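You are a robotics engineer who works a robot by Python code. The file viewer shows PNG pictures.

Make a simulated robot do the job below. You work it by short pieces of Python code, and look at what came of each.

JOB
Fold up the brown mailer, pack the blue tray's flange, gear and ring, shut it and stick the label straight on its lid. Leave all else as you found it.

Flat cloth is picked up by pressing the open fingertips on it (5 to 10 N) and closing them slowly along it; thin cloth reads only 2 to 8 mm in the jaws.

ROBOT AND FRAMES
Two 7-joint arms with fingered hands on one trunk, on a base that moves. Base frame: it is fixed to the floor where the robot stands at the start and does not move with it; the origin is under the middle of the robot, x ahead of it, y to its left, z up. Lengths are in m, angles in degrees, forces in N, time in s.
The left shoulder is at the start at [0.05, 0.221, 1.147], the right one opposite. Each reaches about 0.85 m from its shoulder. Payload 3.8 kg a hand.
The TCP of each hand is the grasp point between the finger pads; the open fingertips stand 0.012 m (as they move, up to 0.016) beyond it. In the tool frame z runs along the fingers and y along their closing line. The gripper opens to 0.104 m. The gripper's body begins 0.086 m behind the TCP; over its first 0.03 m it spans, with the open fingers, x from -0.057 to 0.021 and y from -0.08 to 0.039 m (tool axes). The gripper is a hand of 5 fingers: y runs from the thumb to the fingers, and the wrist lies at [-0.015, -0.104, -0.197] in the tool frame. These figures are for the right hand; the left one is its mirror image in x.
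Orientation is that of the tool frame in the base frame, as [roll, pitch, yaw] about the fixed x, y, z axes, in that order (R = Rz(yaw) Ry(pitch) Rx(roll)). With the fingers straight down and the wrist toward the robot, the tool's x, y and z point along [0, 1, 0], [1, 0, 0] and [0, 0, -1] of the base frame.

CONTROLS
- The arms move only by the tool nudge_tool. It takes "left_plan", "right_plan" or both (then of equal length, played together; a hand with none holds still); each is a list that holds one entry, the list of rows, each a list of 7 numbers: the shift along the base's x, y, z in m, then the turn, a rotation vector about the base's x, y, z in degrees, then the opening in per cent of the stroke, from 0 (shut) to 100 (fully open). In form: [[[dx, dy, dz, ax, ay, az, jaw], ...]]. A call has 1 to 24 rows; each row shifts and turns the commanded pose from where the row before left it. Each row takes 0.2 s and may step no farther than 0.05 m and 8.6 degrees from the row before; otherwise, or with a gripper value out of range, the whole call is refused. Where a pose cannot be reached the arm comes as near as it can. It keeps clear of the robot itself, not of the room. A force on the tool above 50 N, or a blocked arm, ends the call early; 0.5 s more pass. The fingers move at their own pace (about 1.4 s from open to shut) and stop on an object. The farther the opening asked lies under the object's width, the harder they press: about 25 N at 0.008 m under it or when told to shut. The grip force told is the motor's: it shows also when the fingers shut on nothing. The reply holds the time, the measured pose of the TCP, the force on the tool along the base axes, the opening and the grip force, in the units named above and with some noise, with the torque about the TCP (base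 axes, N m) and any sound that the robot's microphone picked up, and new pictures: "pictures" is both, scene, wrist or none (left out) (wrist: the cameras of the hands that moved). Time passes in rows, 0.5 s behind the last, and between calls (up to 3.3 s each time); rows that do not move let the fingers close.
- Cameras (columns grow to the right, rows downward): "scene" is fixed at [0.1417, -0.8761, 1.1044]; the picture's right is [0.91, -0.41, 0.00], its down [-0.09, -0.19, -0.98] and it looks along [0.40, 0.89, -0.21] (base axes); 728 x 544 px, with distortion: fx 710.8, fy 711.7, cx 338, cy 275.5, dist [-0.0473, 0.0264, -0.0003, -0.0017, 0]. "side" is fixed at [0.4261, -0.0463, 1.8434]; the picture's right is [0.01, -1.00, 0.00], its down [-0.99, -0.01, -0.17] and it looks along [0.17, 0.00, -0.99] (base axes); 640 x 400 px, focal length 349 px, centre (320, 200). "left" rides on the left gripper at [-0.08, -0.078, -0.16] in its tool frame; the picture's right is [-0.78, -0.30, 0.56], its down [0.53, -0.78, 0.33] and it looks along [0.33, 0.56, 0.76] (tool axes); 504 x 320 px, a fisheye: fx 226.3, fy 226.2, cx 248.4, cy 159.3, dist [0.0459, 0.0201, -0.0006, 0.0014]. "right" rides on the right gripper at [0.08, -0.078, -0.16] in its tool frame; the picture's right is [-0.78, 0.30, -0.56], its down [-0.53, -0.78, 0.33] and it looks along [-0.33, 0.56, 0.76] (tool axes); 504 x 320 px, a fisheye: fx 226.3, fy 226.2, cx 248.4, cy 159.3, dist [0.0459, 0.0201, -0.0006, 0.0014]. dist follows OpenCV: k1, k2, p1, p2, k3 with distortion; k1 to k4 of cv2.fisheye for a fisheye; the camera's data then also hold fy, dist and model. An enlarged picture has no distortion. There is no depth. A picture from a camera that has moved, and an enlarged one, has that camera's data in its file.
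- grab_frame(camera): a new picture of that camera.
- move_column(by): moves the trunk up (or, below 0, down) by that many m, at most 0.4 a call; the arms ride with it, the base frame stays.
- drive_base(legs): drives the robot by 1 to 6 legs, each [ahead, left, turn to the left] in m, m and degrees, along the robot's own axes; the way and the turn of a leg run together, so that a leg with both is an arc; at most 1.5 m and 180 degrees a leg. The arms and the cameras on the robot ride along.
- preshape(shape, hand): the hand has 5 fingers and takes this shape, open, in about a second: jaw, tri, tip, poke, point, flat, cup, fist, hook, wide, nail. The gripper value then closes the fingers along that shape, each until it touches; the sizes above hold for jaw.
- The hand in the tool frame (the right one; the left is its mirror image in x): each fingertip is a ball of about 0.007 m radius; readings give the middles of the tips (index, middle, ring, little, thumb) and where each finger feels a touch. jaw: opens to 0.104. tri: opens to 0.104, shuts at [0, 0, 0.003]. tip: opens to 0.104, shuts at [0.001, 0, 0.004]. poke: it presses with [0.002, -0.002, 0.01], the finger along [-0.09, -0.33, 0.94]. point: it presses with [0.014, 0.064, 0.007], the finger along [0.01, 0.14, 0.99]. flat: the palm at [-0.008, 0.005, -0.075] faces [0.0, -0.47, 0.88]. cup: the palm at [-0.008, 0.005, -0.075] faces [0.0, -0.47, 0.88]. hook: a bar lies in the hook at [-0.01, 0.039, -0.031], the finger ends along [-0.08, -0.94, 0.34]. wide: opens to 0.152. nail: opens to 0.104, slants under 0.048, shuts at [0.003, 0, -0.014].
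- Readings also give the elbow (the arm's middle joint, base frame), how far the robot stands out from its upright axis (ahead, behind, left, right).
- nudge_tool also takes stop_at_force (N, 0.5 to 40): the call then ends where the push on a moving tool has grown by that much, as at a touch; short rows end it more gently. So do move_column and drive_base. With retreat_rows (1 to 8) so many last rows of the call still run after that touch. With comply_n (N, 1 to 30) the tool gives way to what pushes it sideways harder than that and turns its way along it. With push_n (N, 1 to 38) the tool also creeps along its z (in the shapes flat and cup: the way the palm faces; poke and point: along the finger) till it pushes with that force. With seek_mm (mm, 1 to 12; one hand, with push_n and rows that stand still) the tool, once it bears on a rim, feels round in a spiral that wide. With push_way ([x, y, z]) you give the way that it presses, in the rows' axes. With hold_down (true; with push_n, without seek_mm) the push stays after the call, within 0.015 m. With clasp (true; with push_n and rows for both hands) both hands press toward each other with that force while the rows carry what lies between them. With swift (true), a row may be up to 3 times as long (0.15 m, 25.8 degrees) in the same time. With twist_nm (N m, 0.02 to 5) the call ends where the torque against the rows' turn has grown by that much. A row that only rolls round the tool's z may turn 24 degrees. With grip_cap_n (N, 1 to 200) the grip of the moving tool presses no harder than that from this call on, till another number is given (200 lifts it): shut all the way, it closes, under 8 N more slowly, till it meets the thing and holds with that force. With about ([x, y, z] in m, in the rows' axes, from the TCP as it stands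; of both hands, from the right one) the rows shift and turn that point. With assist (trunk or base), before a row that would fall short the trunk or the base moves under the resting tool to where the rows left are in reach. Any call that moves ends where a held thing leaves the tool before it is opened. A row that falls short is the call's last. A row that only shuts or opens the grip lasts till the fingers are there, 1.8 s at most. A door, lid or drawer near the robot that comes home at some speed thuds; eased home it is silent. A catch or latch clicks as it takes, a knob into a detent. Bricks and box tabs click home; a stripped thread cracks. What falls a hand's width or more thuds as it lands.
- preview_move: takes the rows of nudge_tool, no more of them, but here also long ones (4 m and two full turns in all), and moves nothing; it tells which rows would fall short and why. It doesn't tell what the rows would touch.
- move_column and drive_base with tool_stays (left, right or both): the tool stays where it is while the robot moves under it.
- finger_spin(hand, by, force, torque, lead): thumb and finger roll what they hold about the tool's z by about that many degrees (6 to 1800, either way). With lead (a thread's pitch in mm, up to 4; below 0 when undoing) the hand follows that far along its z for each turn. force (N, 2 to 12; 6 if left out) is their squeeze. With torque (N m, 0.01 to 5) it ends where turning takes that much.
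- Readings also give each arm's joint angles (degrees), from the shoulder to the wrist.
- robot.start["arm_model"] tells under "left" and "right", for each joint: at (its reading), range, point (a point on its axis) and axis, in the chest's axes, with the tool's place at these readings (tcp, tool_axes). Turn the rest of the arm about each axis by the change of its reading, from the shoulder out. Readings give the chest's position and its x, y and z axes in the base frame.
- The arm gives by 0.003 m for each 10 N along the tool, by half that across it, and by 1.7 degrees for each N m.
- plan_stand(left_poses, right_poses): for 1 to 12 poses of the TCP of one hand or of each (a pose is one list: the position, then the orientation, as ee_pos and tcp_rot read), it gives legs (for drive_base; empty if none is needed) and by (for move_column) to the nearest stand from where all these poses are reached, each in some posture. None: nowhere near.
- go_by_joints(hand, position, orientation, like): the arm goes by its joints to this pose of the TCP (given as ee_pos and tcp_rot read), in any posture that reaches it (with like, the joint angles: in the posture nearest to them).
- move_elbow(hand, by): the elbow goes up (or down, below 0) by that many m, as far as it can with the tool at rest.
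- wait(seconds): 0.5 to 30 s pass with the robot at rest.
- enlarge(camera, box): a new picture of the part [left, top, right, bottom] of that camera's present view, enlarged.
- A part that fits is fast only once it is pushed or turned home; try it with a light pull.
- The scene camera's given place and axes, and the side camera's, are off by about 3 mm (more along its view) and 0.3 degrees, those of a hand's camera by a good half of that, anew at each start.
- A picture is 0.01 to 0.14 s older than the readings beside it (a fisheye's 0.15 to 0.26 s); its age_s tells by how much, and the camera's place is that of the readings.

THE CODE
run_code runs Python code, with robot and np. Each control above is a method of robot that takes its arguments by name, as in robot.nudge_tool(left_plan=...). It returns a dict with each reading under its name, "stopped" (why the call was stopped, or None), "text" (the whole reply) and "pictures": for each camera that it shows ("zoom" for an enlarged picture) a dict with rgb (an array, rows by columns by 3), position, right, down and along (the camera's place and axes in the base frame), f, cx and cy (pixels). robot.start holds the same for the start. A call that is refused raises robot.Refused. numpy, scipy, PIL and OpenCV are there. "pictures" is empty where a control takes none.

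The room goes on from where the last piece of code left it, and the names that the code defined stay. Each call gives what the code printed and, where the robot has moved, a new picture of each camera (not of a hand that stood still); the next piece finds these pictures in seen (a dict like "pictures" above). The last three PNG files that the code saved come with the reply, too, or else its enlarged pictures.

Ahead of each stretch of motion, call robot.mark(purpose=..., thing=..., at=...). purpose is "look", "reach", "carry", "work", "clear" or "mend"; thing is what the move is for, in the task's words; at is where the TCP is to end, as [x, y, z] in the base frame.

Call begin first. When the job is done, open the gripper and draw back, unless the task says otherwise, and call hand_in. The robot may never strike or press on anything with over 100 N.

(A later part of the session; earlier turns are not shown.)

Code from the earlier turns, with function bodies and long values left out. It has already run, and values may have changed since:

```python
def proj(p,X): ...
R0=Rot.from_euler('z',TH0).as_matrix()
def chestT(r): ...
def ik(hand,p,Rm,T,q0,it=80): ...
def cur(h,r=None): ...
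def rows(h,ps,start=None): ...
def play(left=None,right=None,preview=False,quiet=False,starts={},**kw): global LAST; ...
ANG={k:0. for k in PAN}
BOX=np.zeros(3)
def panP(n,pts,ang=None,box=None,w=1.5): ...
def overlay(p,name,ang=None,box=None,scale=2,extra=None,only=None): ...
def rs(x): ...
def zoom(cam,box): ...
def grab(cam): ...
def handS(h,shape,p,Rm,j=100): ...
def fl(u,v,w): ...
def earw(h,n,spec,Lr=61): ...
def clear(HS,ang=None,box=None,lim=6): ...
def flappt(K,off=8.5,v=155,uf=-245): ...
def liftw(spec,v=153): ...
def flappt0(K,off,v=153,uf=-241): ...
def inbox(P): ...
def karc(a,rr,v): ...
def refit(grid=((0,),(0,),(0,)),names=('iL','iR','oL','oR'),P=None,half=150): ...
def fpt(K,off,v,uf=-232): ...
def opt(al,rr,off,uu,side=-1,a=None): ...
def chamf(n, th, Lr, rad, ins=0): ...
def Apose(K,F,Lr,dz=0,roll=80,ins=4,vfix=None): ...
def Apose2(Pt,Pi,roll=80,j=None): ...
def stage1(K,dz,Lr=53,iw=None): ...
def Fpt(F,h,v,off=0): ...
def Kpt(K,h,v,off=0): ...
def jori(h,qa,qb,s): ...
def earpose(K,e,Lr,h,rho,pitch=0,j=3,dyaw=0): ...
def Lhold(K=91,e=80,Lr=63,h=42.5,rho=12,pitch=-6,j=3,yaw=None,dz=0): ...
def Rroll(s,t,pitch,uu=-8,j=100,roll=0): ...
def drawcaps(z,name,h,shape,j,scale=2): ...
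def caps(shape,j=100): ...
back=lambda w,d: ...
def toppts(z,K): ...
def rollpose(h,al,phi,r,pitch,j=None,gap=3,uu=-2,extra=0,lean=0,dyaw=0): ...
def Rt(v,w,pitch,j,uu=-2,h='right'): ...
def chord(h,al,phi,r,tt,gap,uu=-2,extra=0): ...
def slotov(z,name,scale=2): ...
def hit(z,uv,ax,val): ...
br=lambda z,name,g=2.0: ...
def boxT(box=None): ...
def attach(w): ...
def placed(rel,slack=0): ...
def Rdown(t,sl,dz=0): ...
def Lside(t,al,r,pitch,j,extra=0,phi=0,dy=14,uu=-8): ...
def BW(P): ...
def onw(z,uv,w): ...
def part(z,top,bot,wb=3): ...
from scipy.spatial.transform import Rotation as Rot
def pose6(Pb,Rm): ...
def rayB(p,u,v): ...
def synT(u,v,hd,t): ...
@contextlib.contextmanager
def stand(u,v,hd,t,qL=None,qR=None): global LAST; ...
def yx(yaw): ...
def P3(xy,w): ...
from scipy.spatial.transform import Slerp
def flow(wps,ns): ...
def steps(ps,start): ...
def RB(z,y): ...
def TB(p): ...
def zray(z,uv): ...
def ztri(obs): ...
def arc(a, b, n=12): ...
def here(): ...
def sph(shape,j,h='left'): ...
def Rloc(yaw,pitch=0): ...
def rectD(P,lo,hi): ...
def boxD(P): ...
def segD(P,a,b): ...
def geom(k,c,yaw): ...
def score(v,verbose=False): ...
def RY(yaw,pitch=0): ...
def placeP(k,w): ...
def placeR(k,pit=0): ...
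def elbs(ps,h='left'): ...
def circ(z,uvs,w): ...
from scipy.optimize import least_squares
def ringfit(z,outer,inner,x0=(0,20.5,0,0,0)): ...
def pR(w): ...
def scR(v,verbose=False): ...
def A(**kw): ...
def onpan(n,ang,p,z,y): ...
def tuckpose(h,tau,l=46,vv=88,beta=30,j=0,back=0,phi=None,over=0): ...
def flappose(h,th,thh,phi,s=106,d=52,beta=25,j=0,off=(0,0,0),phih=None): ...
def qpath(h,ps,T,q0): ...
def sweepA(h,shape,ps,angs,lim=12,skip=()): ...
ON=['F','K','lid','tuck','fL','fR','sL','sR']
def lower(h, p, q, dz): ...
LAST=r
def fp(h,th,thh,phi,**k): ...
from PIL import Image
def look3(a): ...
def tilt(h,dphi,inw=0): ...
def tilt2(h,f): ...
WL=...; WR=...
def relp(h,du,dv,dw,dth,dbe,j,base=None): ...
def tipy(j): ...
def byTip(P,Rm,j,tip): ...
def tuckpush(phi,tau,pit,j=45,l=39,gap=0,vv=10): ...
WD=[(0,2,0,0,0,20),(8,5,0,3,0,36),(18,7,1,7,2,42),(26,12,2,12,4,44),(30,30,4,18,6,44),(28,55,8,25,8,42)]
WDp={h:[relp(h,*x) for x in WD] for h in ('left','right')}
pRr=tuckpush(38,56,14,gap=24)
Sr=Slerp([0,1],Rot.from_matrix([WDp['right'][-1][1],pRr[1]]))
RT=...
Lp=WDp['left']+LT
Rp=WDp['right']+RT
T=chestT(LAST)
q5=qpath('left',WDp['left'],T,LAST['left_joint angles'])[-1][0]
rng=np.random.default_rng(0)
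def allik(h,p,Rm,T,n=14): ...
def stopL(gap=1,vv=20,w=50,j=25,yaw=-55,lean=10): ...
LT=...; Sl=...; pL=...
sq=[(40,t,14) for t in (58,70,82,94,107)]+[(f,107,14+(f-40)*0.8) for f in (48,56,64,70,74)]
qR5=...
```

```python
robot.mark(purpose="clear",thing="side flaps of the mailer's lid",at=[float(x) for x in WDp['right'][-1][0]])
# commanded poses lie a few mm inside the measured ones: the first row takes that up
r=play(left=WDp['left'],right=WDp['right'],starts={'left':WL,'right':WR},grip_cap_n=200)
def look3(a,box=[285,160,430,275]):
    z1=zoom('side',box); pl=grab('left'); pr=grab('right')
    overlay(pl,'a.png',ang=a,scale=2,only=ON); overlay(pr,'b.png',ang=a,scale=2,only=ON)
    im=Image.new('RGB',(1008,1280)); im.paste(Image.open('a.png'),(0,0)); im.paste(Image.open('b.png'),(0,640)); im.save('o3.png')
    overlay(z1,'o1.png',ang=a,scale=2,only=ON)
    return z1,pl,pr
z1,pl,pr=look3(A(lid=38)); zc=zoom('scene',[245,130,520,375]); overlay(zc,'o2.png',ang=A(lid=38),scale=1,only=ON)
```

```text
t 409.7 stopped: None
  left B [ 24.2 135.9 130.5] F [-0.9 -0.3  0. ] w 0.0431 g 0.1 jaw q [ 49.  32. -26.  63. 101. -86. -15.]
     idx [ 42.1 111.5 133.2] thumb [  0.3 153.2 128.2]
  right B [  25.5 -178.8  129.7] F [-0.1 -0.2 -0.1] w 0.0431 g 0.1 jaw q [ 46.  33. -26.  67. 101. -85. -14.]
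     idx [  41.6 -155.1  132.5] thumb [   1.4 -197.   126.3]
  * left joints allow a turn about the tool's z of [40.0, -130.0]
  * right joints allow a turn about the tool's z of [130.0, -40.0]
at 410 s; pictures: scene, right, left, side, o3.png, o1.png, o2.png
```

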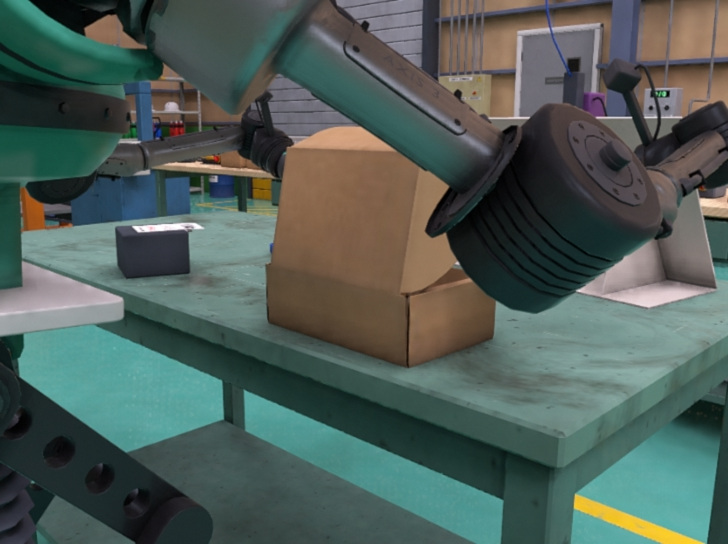

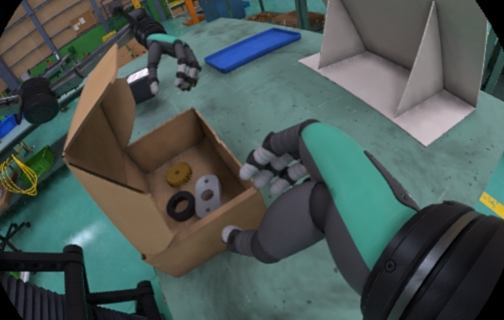

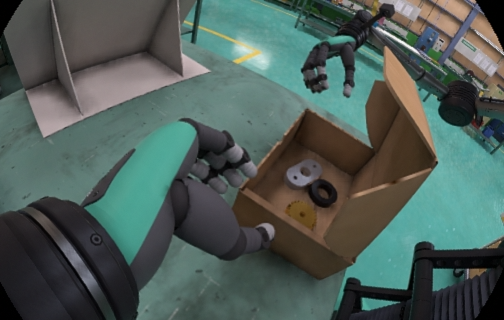

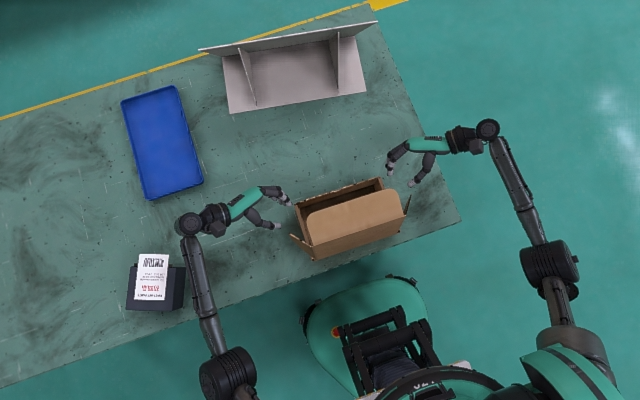

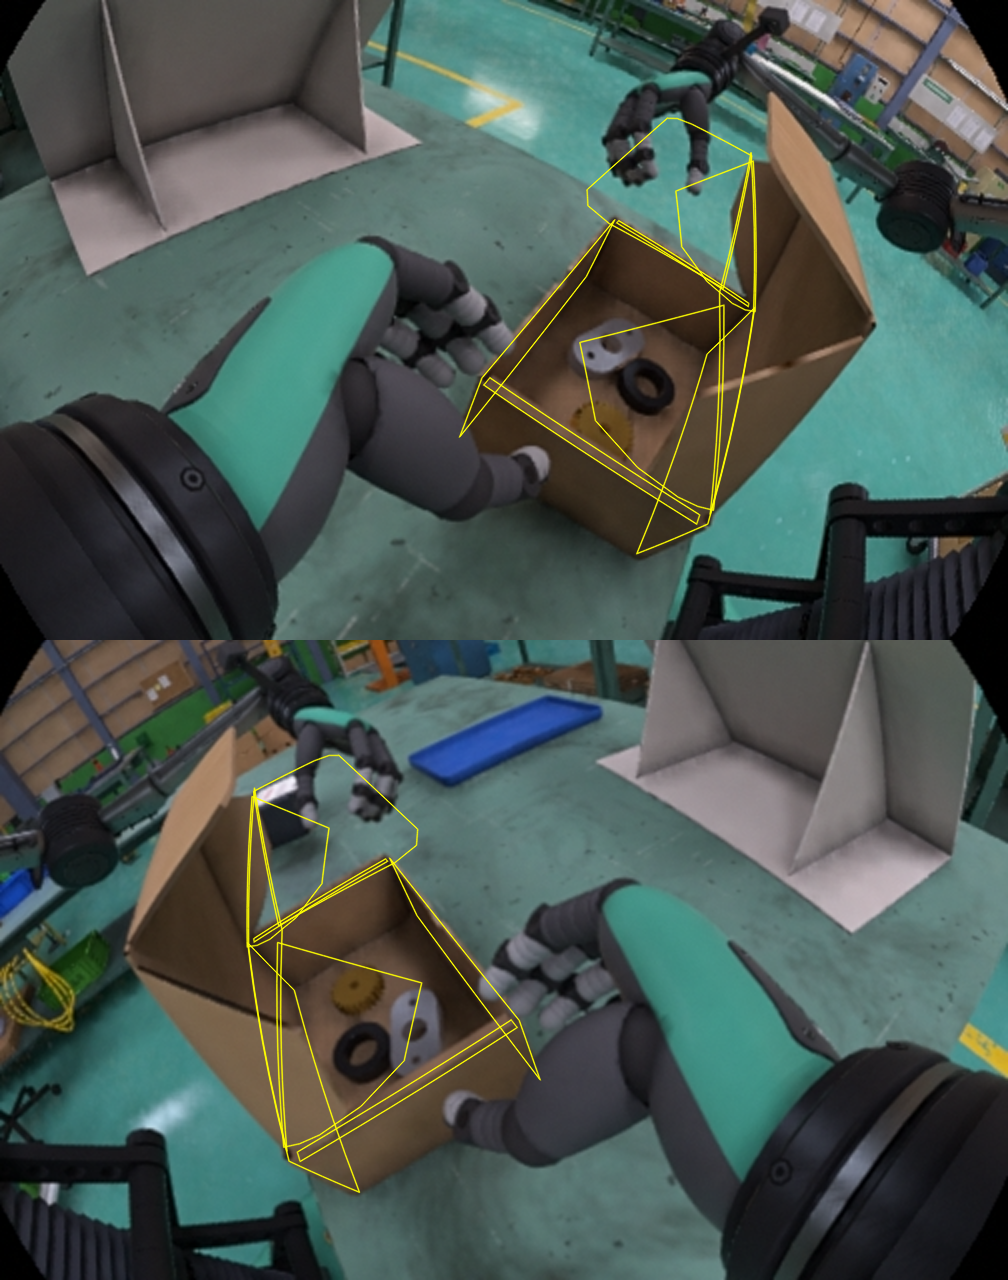

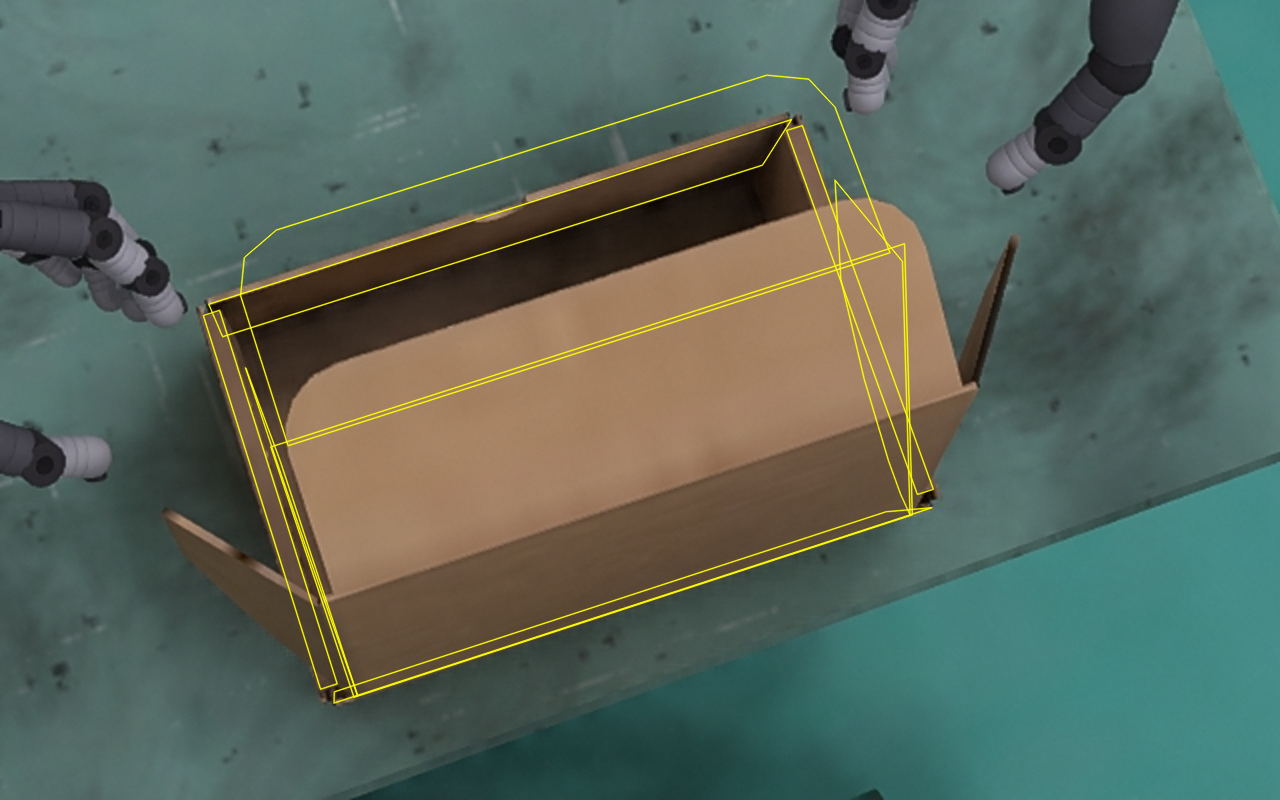

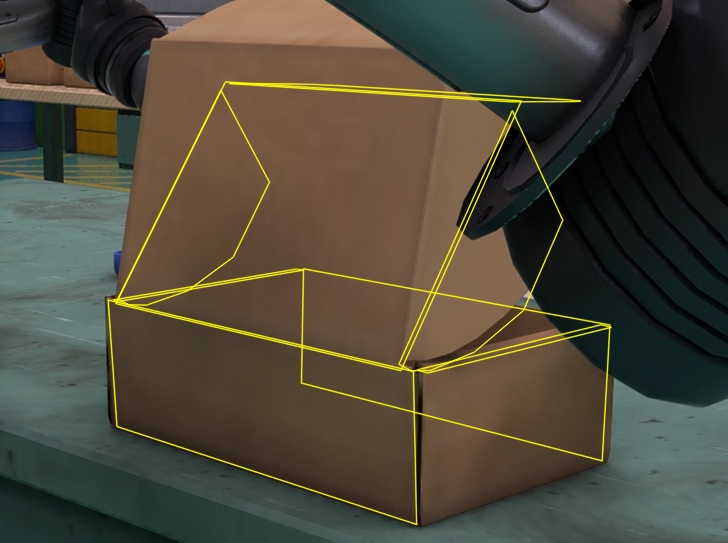

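```python
obs=[(z1,'lid',(-304,110.5),(326/2,603/2)),(z1,'lid',(-304,-110.5),(977/2,385/2)),(z1,'fL',(-273,178),(166/2,512/2)),(z1,'fR',(-273,-178),(1015/2,238/2)),
     (z1,'tuck',(-374.7,0),None),(pl,'lid',(-304,110.5),(875/2,325/2)),(pl,'fL',(-273,178),(705/2,394/2)),(pr,'lid',(-304,-110.5),(128/2,(953-640)/2)),(pr,'fR',(-273,-178),(292/2,(1024-640)/2))]
def resid(x):
    a=A(lid=x[0],fL=x[1],fR=x[2]); out=[]
    for p,n,pt,uv in obs:
        if uv is None: continue
        out+=list(np.ravel(proj(p,BW(panP(n,[pt],a,None)[0])))-np.array(uv))
    return out
s=least_squares(resid,[15,53,53]); print(s.x,np.round(s.fun,1))
ANG.update(lid=s.x[0],fL=s.x[1],fR=s.x[2],tuck=58)
z1,pl,pr=look3(ANG)
```

```text
[14.9502 53.7165 54.323 ] [-3.1  2.3  1.4  4.2  0.   0.9 -2.2  1.5 -1.7  2.1 -5.   1.4 -0.5  5.2  5.6  5. ]
at 410 s; pictures: b.png, o3.png, o1.png
```

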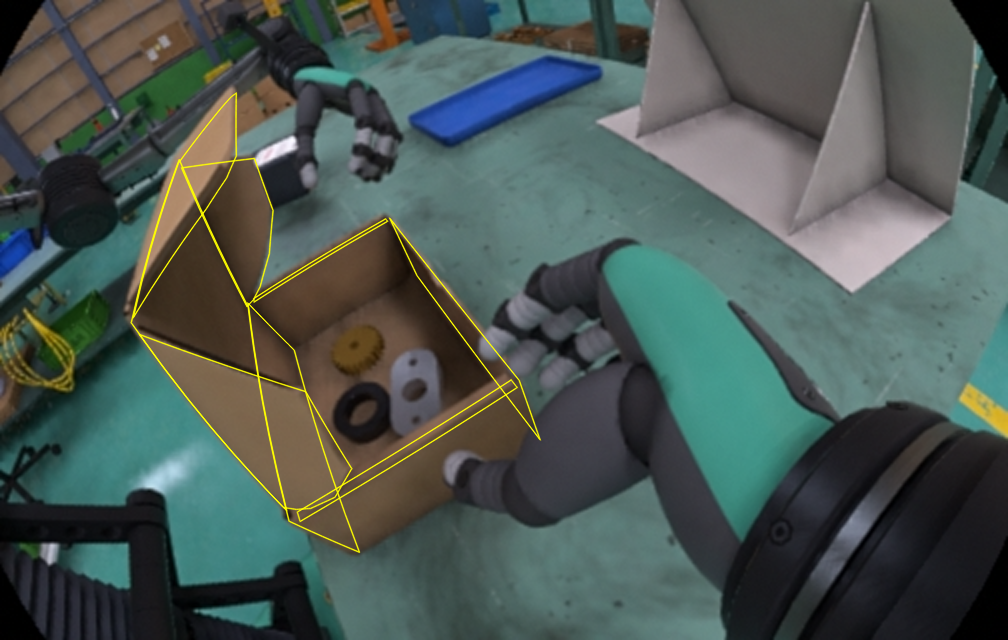

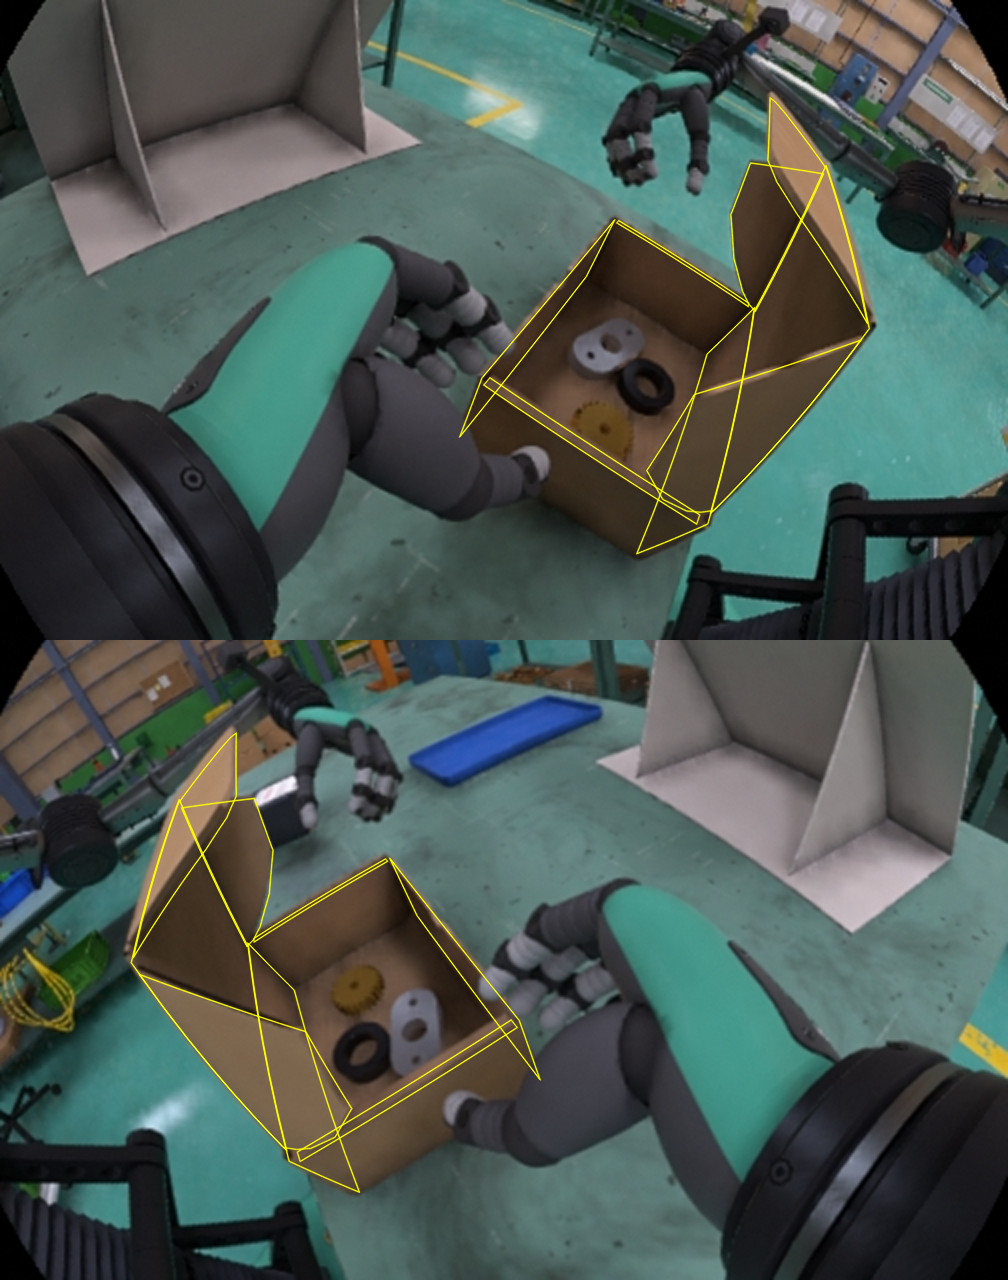

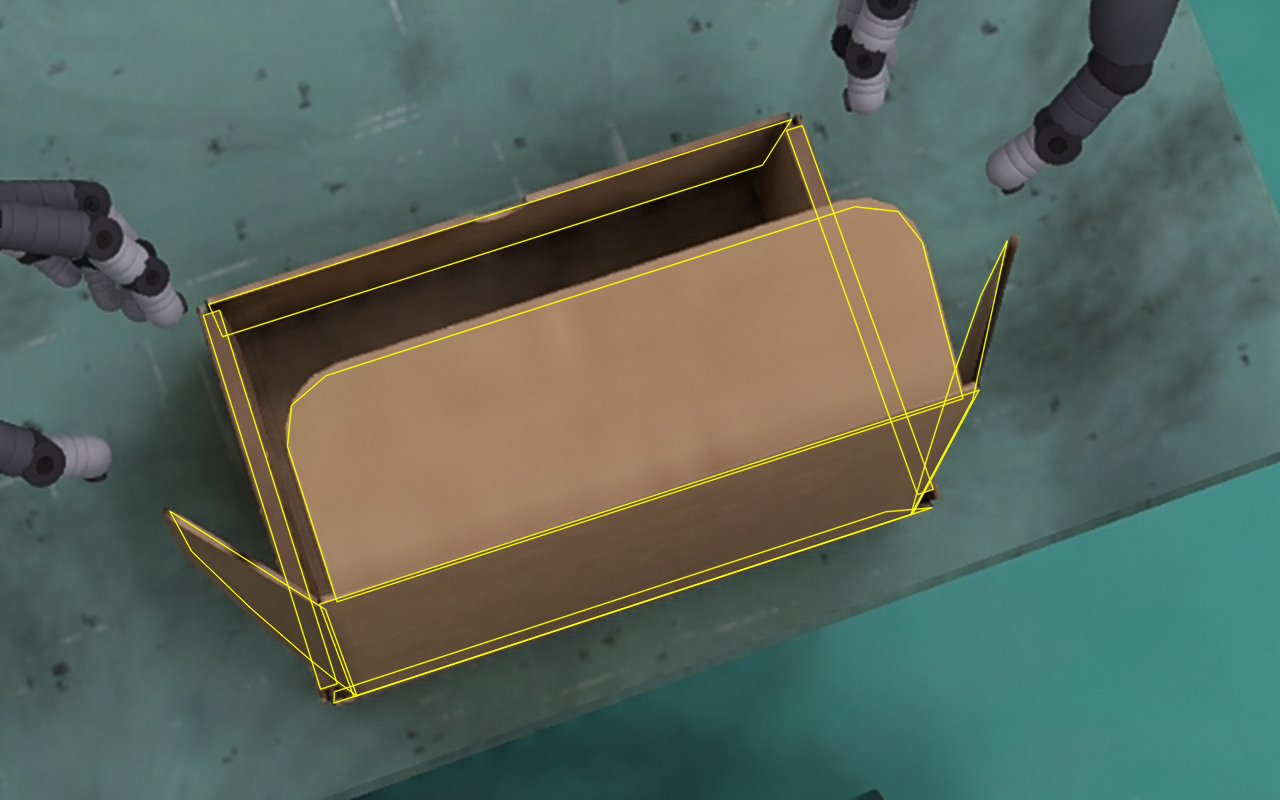

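```python
def RC(h,gam=22,beta=14,rho=0):
    sg=1 if h=='left' else -1; g=np.radians(gam); b=np.radians(beta)
    z=np.array([np.sin(g)*np.cos(b),-sg*np.cos(g)*np.cos(b),-np.sin(b)]); y=np.array([np.cos(g),sg*np.sin(g),0])
    Q=Rot.from_euler('z',BOX[2],degrees=True)*Rot.from_euler('y',rho,degrees=True)
    return RB(Q.apply(z),Q.apply(y))
def tipT(h,n,j):
    m=-1 if h=='left' else 1
    return {'mid':np.array([-11*m,tipy(j),4]),'th':np.array([0,-tipy(j)-1,2.5])}[n]
def flapush(h,th,phi,j=44,s=98,d=45,gap=0,**k):
    sg=1 if h=='left' else -1; n='fL' if sg>0 else 'fR'
    P=panP(n,[(-154.5-s,sg*(110.5+d))],A(**{n:th,'lid':phi}),None,w=-7.3-gap)[0]
    return byTip(P,RC(h,**k),j,tipT(h,'mid',j))
def lidpush(h,phi,s,vv,j=44,gap=0,**k):
    sg=1 if h=='left' else -1
    P=panP('lid',[(-154.5-s,sg*vv)],A(lid=phi),None,w=-7.5-gap)[0]
    return byTip(P,RC(h,**k),j,tipT(h,'th',j))
def rep(h,p,a,lim=9):
    Rb=R0.T@p[1]; c=TB(p[0]); return np.round(inbox(c+Rb@tipT(h,'mid',p[2])),0).ravel().tolist(),np.round(inbox(c+Rb@tipT(h,'th',p[2])),0).ravel().tolist(),clear(handS(h,'jaw',*p),a,None,lim)
q=np.array(LAST['left_joint angles'])
for th in (54,65,76,87,97):
    p=flapush('left',th,15); o=ik('left',p[0],p[1],T,q); q=o[0]; print(th,q.round(0),round(o[1]*1000,1),rep('left',p,A(fL=th)))
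for phi,s_,rho in ((15,117,0),(25,112,3),(35,104,6),(45,98,9),(51,96,11)):
    p=lidpush('left',phi,s_,92.5,rho=rho); o=ik('left',p[0],p[1],T,q); q=o[0]; print(phi,q.round(0),round(o[1]*1000,1),rep('left',p,A(fL=97,lid=phi)))
```

```text
54 [-24.  37.   5. 138.  52. -26.  66.] 0.0 ([-31.0, 144.0, 168.0], [-86.0, 121.0, 179.0], {'fL:fin': -1.1})
65 [-21.  36.   3. 137.  50. -27.  67.] 0.0 ([-26.0, 137.0, 167.0], [-81.0, 114.0, 178.0], {'fL:fin': -1.7})
76 [-19.  34.   1. 136.  47. -28.  67.] 0.0 ([-21.0, 130.0, 166.0], [-76.0, 106.0, 177.0], {'lid:th': 4.5, 'fL:fin': -2.3, 'fL:th': 6.4})
87 [-18.  32.  -1. 136.  45. -30.  68.] 0.0 ([-18.0, 122.0, 165.0], [-73.0, 98.0, 176.0], {'lid:th': 1.6, 'fL:fin': -2.8, 'fL:th': 6.8})
97 [-17.  31.  -2. 136.  43. -31.  68.] 0.0 ([-17.0, 114.0, 165.0], [-72.0, 90.0, 176.0], {'lid:th': 0.3, 'fL:fin': -3.2})
15 [-14.  31.  -1. 137.  43. -34.  70.] 0.0 ([-12.0, 116.0, 184.0], [-67.0, 92.0, 195.0], {'lid:th': -0.9, 'fL:fin': 2.0, 'fL:th': 7.3})
25 [-10.  30.  -3. 133.  43. -37.  72.] 0.0 ([6.0, 116.0, 172.0], [-49.0, 92.0, 186.0], {'lid:th': -0.9, 'fL:fin': 2.2, 'fL:th': 7.5})
35 [ -6.  30.  -4. 130.  44. -39.  73.] 0.0 ([19.0, 116.0, 155.0], [-35.0, 93.0, 172.0], {'lid:th': -0.8, 'fL:fin': -0.1, 'fL:th': 7.5})
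45 [ -4.  30.  -6. 126.  44. -41.  73.] 0.0 ([29.0, 116.0, 138.0], [-23.0, 92.0, 157.0], {'lid:th': -0.8, 'fL:fin': -1.4, 'fL:th': 7.6})
51 [ -2.  30.  -7. 124.  44. -42.  74.] 0.2 ([35.0, 116.0, 128.0], [-17.0, 93.0, 150.0], {'lid:th': -0.7, 'fL:fin': -1.6, 'fL:th': 7.6})
at 410 s; pictures: none, as the robot has not moved
```

```python
PA={};PB={};PRE={}
for h in ('left','right'):
    sg=1 if h=='left' else -1
    s_=cur(h)+(42,); PRE[h]=flapush(h,54,15,s=106,gap=8); Sl=Slerp([0,1],Rot.from_matrix([s_[1],PRE[h][1]]))
    c=TB(PRE[h][0])
    PA[h]=flow([s_,(BW(fl(-20,sg*183,168)),Sl([0.5])[0].as_matrix(),44),(BW(c+[-14,sg*22,2]),Sl([0.92])[0].as_matrix(),44),PRE[h]],[5,4,2])
    print(h,c.round(0),steps(PA[h],s_)); sweepA(h,'jaw',PA[h],[ANG]*11,lim=20); elbs(PA[h],h)
print(robot.preview_move(left_plan=[rows('left',PA['left'])],right_plan=[rows('right',PA['right'])])['text'][:200])
```

```text
left [-90. 117. 188.] (np.float64(19.6), np.float64(6.9))
left near {'fL:fin': (6.7, 10)} err 0.1 
   qmin [-33.  37. -22.  74.  53. -80.  -9.] qmax [ 41.  51.  16. 139. 108. -21.  67.] dq 18.0
2 [ 23.  45. -12.  93. 107. -67.   2.] dq 9 err 0.0 elb [-385.  387.  185.]
5 [ -6.  51.   6. 116. 106. -45.  16.] dq 11 err 0.0 elb [-486.  412.  190.]
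8 [-33.  49.  16. 137.  76. -21.  52.] dq 18 err 0.0 elb [-570.  409.  210.]
10 [-25.  39.   8. 139.  53. -26.  67.] dq 11 err 0.0 elb [-565.  367.  163.]
right [ -88. -165.  188.] (np.float64(21.0), np.float64(7.1))
right near {'fR:fin': (7.1, 10)} err 0.1 
   qmin [-33.  33. -21.  77.  47. -79.  -8.] qmax [ 39.  51.  15. 141. 108. -22.  68.] dq 19.0
2 [ 21.  45. -11.  95. 107. -66.   2.] dq 9 err 0.0 elb [-373. -460.  184.]
5 [ -8.  51.   6. 119. 103. -42.  19.] dq 11 err 0.0 elb [-473. -486.  190.]
8 [-33.  46.  15. 140.  66. -22.  58.] dq 19 err 0.0 elb [-559. -474.  198.]
10 [-25.  33.   6. 141.  47. -29.  68.] dq 10 err 0.0 elb [-557. -422.  148.]
every row is in reach
left fingertips at the last pose, as now bent (base frame): [[0.463, 0.01, 1.04], [0.46, 0.013, 1.024], [0.455, 0.019, 1.008], [0.447, 0.032, 0.996], [0.417, -0.027, 1.035]]
righ
at 410 s; pictures: scene, side
```

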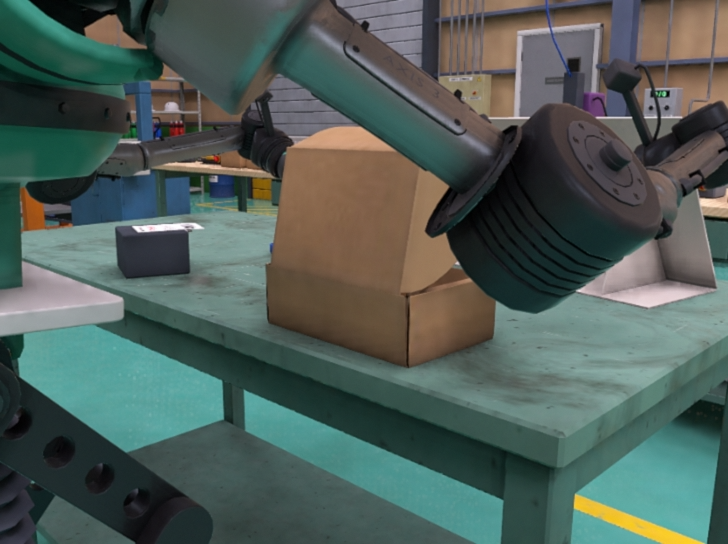

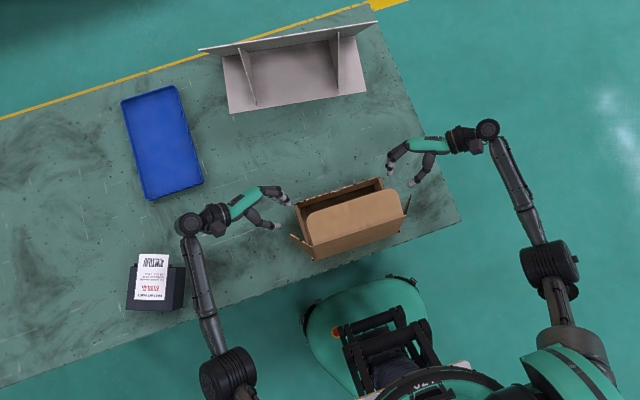

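```python
FA={h:PA[h]+[flapush(h,t,15,s=106,gap=g) for t,g in ((54,2),(60,0),(68,0),(76,0),(84,0),(91,0),(97,0))] for h in PA}
robot.mark(purpose="mend",thing="side flaps of the mailer's lid",at=[float(x) for x in FA['right'][-1][0]])
r=play(left=FA['left'],right=FA['right']); WL,WR=FA['left'][-1],FA['right'][-1]
z1,pl,pr=look3(A(fL=95,fR=95,lid=15))
```

```text
t 413.7 stopped: None
  left B [-70.8  80.  183.7] F [-0.7  0.9  0.3] w 0.0449 g 0.1 jaw q [-17.  29.  -1. 137.  43. -32.  68.]
     idx [-39.3  86.4 187.6] thumb [-98.3  66.  183.4]
  right B [ -68.8 -129.1  184. ] F [-0.4 -1.8 -0.9] w 0.0462 g 0.0 jaw q [-18.  23.  -1. 138.  39. -35.  66.]
     idx [ -38.  -135.5  188.7] thumb [ -96.3 -114.5  183.2]
  * left_touch [[-0.0082, 0.0287, 0.0113], None, None, None, None]
  * right_touch [[0.0102, 0.0329, 0.0124], None, None, None, None]
  * left joints allow a turn about the tool's z of [330.0, -120.0]
  * right joints allow a turn about the tool's z of [120.0, -330.0]
at 414 s; pictures: scene, right, left, side, b.png, o3.png, o1.png
```

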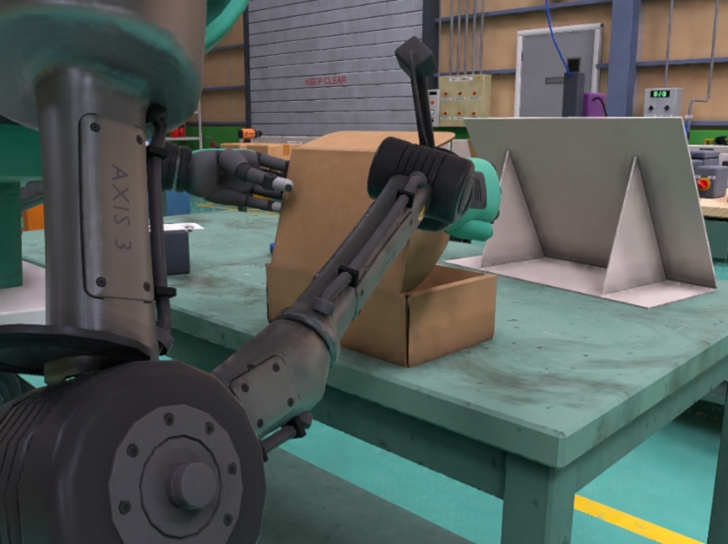

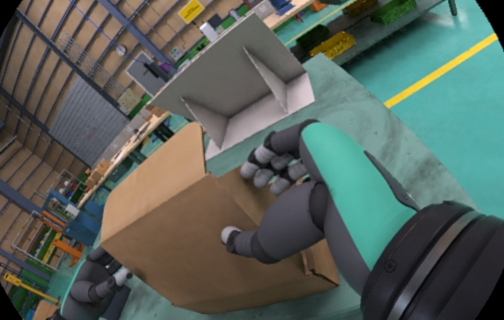

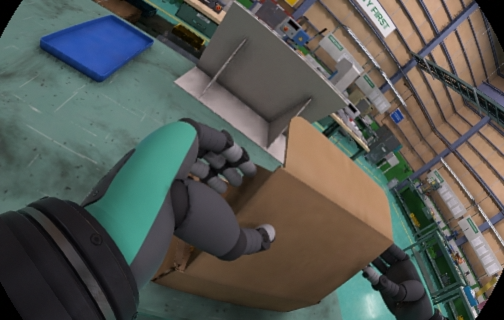

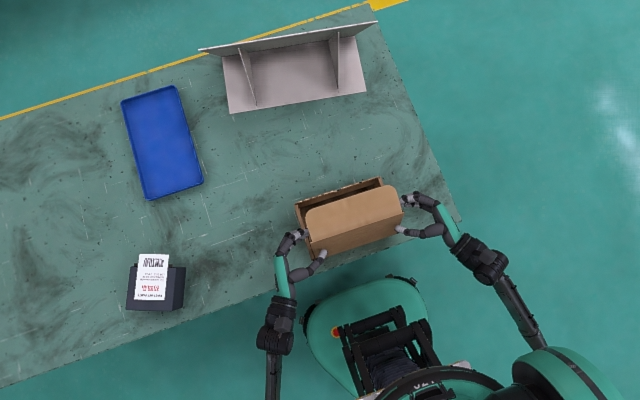

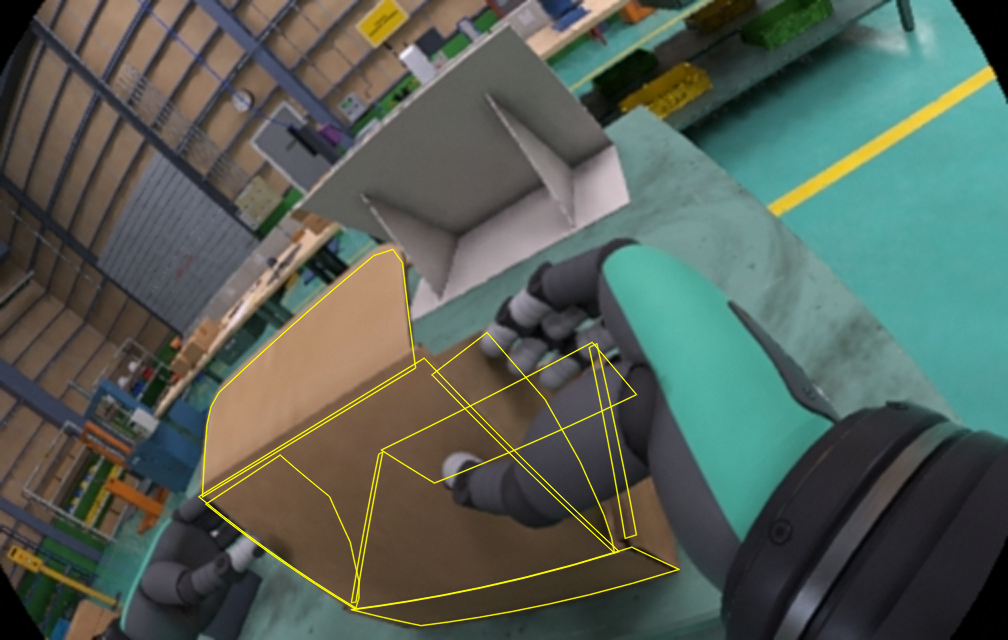

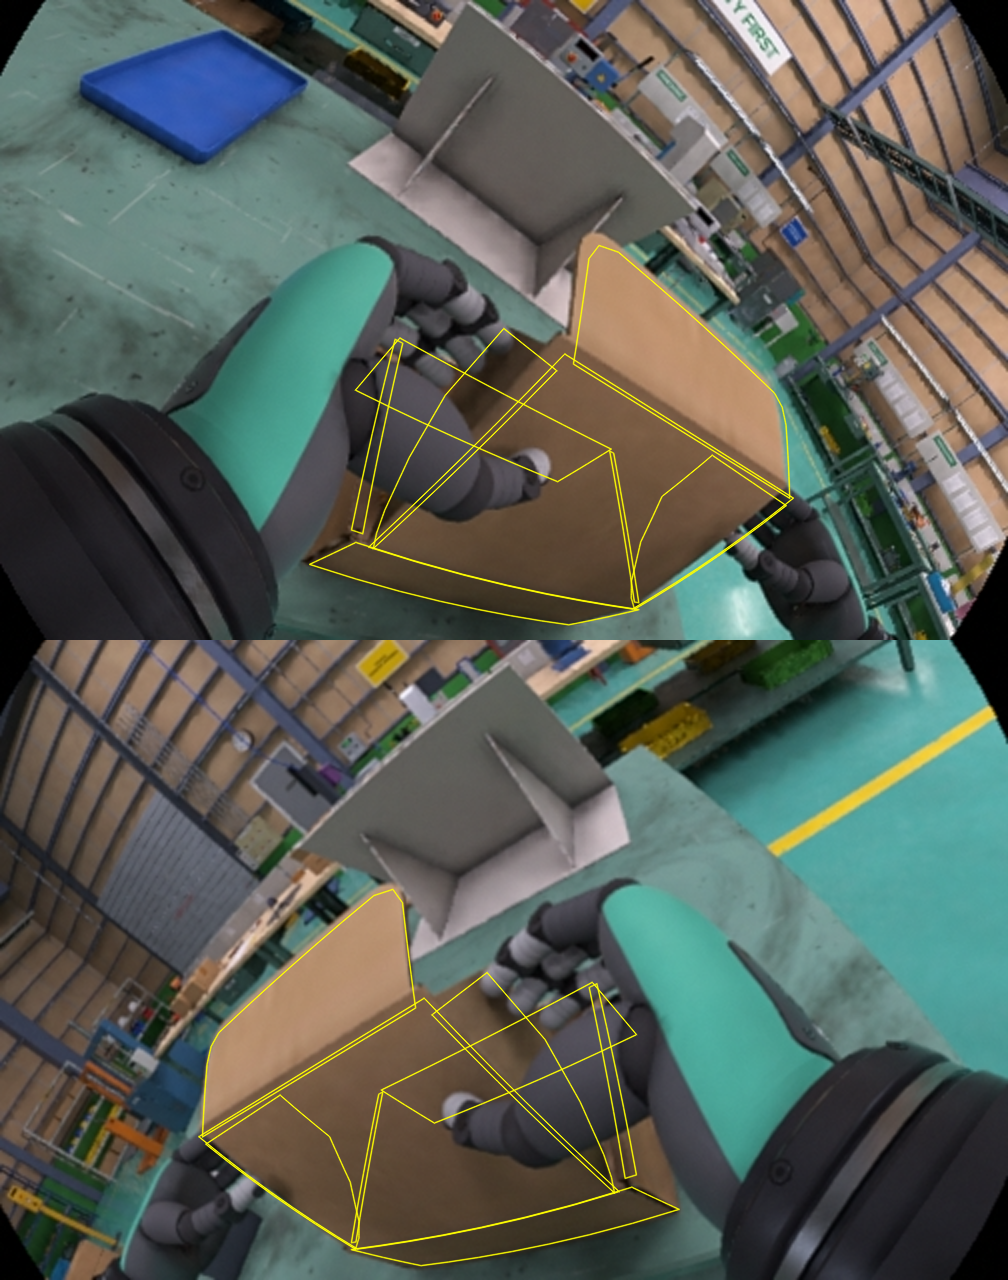

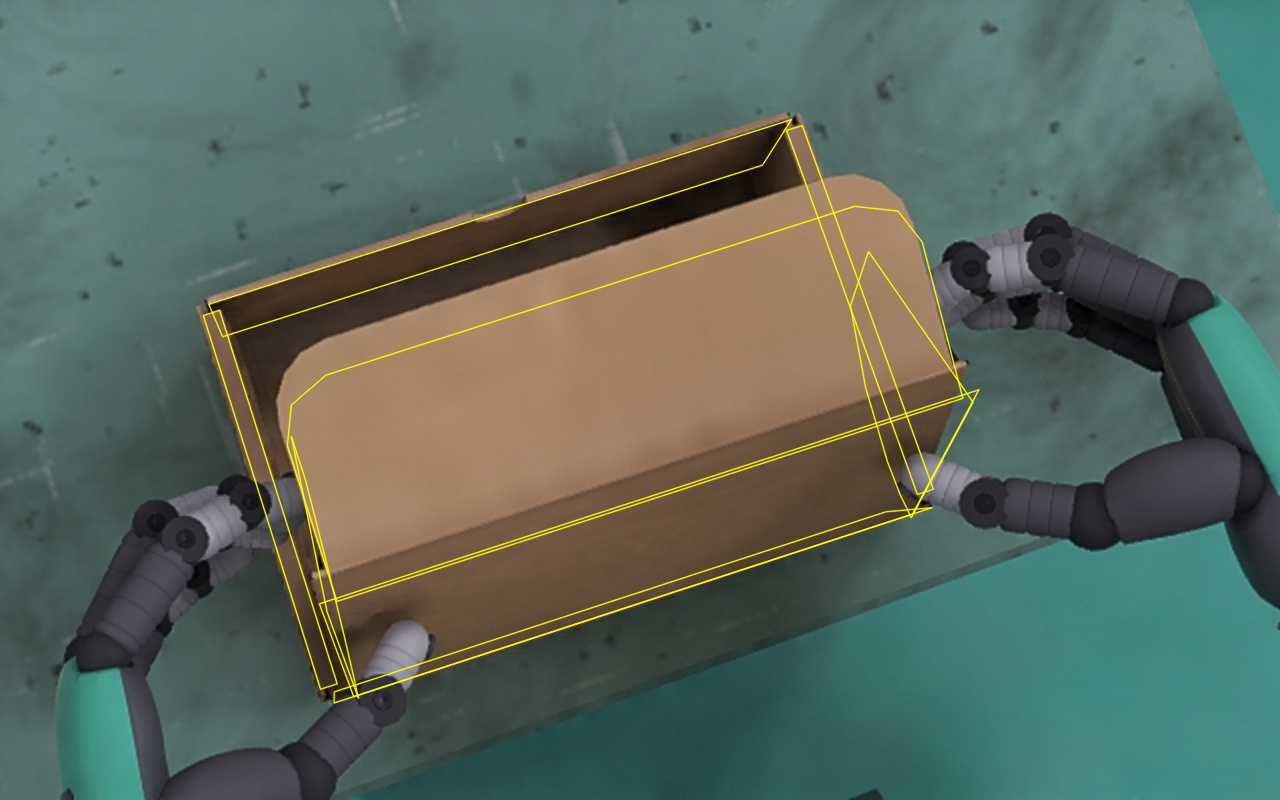

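```python
SB=[(19,107,1),(24,106,2.5),(29,104.5,4),(34,103,6),(39,101.5,8),(44,100,10),(48,99,11.5),(52,98,13)]
FBp={h:[lidpush(h,f,s_,91.5,rho=rho) for f,s_,rho in SB] for h in ('left','right')}
print(steps(FBp['left'],WL),rep('left',FBp['left'][-1],A(fL=97,lid=52),12),rep('right',FBp['right'][-1],A(fR=97,lid=52),12))
robot.mark(purpose="work",thing="lid of the brown mailer",at=[float(x) for x in FBp['right'][-1][0]])
r=play(left=FBp['left'],right=FBp['right'],starts={'left':WL,'right':WR}); WL,WR=FBp['left'][-1],FBp['right'][-1]
z1,pl,pr=look3(A(fL=95,fR=95,lid=52))
```

```text
(np.float64(9.6), np.float64(2.0)) ([37.0, 115.0, 127.0], [-14.0, 91.0, 150.0], {'lid:th': -0.7, 'fL:fin': -1.5, 'fL:th': 8.1}) ([37.0, -115.0, 127.0], [-14.0, -92.0, 150.0], {'lid:th': -0.7, 'fR:fin': -1.5, 'fR:th': 8.1})
t 415.8 stopped: None
  left B [-15.4  80.6 142.5] F [-3.6  2.4  1.4] w 0.0455 g 4.9 jaw q [ -1.  28.  -6. 124.  44. -46.  74.]
     idx [ 15.5  86.9 139.7] thumb [-40.9  66.8 149.1]
  right B [ -13.1 -129.7  144.2] F [ 0.6 -1.4  1.9] w 0.0462 g 0.0 jaw q [ -3.  22.  -5. 126.  39. -48.  73.]
     idx [  17.6 -137.   141.8] thumb [ -40.1 -115.4  150. ]
  * left_touch [[-0.0076, 0.0278, 0.0076], None, None, None, [0.0011, -0.0258, 0.0064]]
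  * right_touch [[0.0062, 0.0312, 0.0105], None, None, None, [-0.0025, -0.0257, 0.0068]]
  * left joints allow a turn about the tool's z of [30.0, -120.0]
  * right joints allow a turn about the tool's z of [120.0, -30.0]
at 416 s; pictures: scene, right, left, side, b.png, o3.png, o1.png
```

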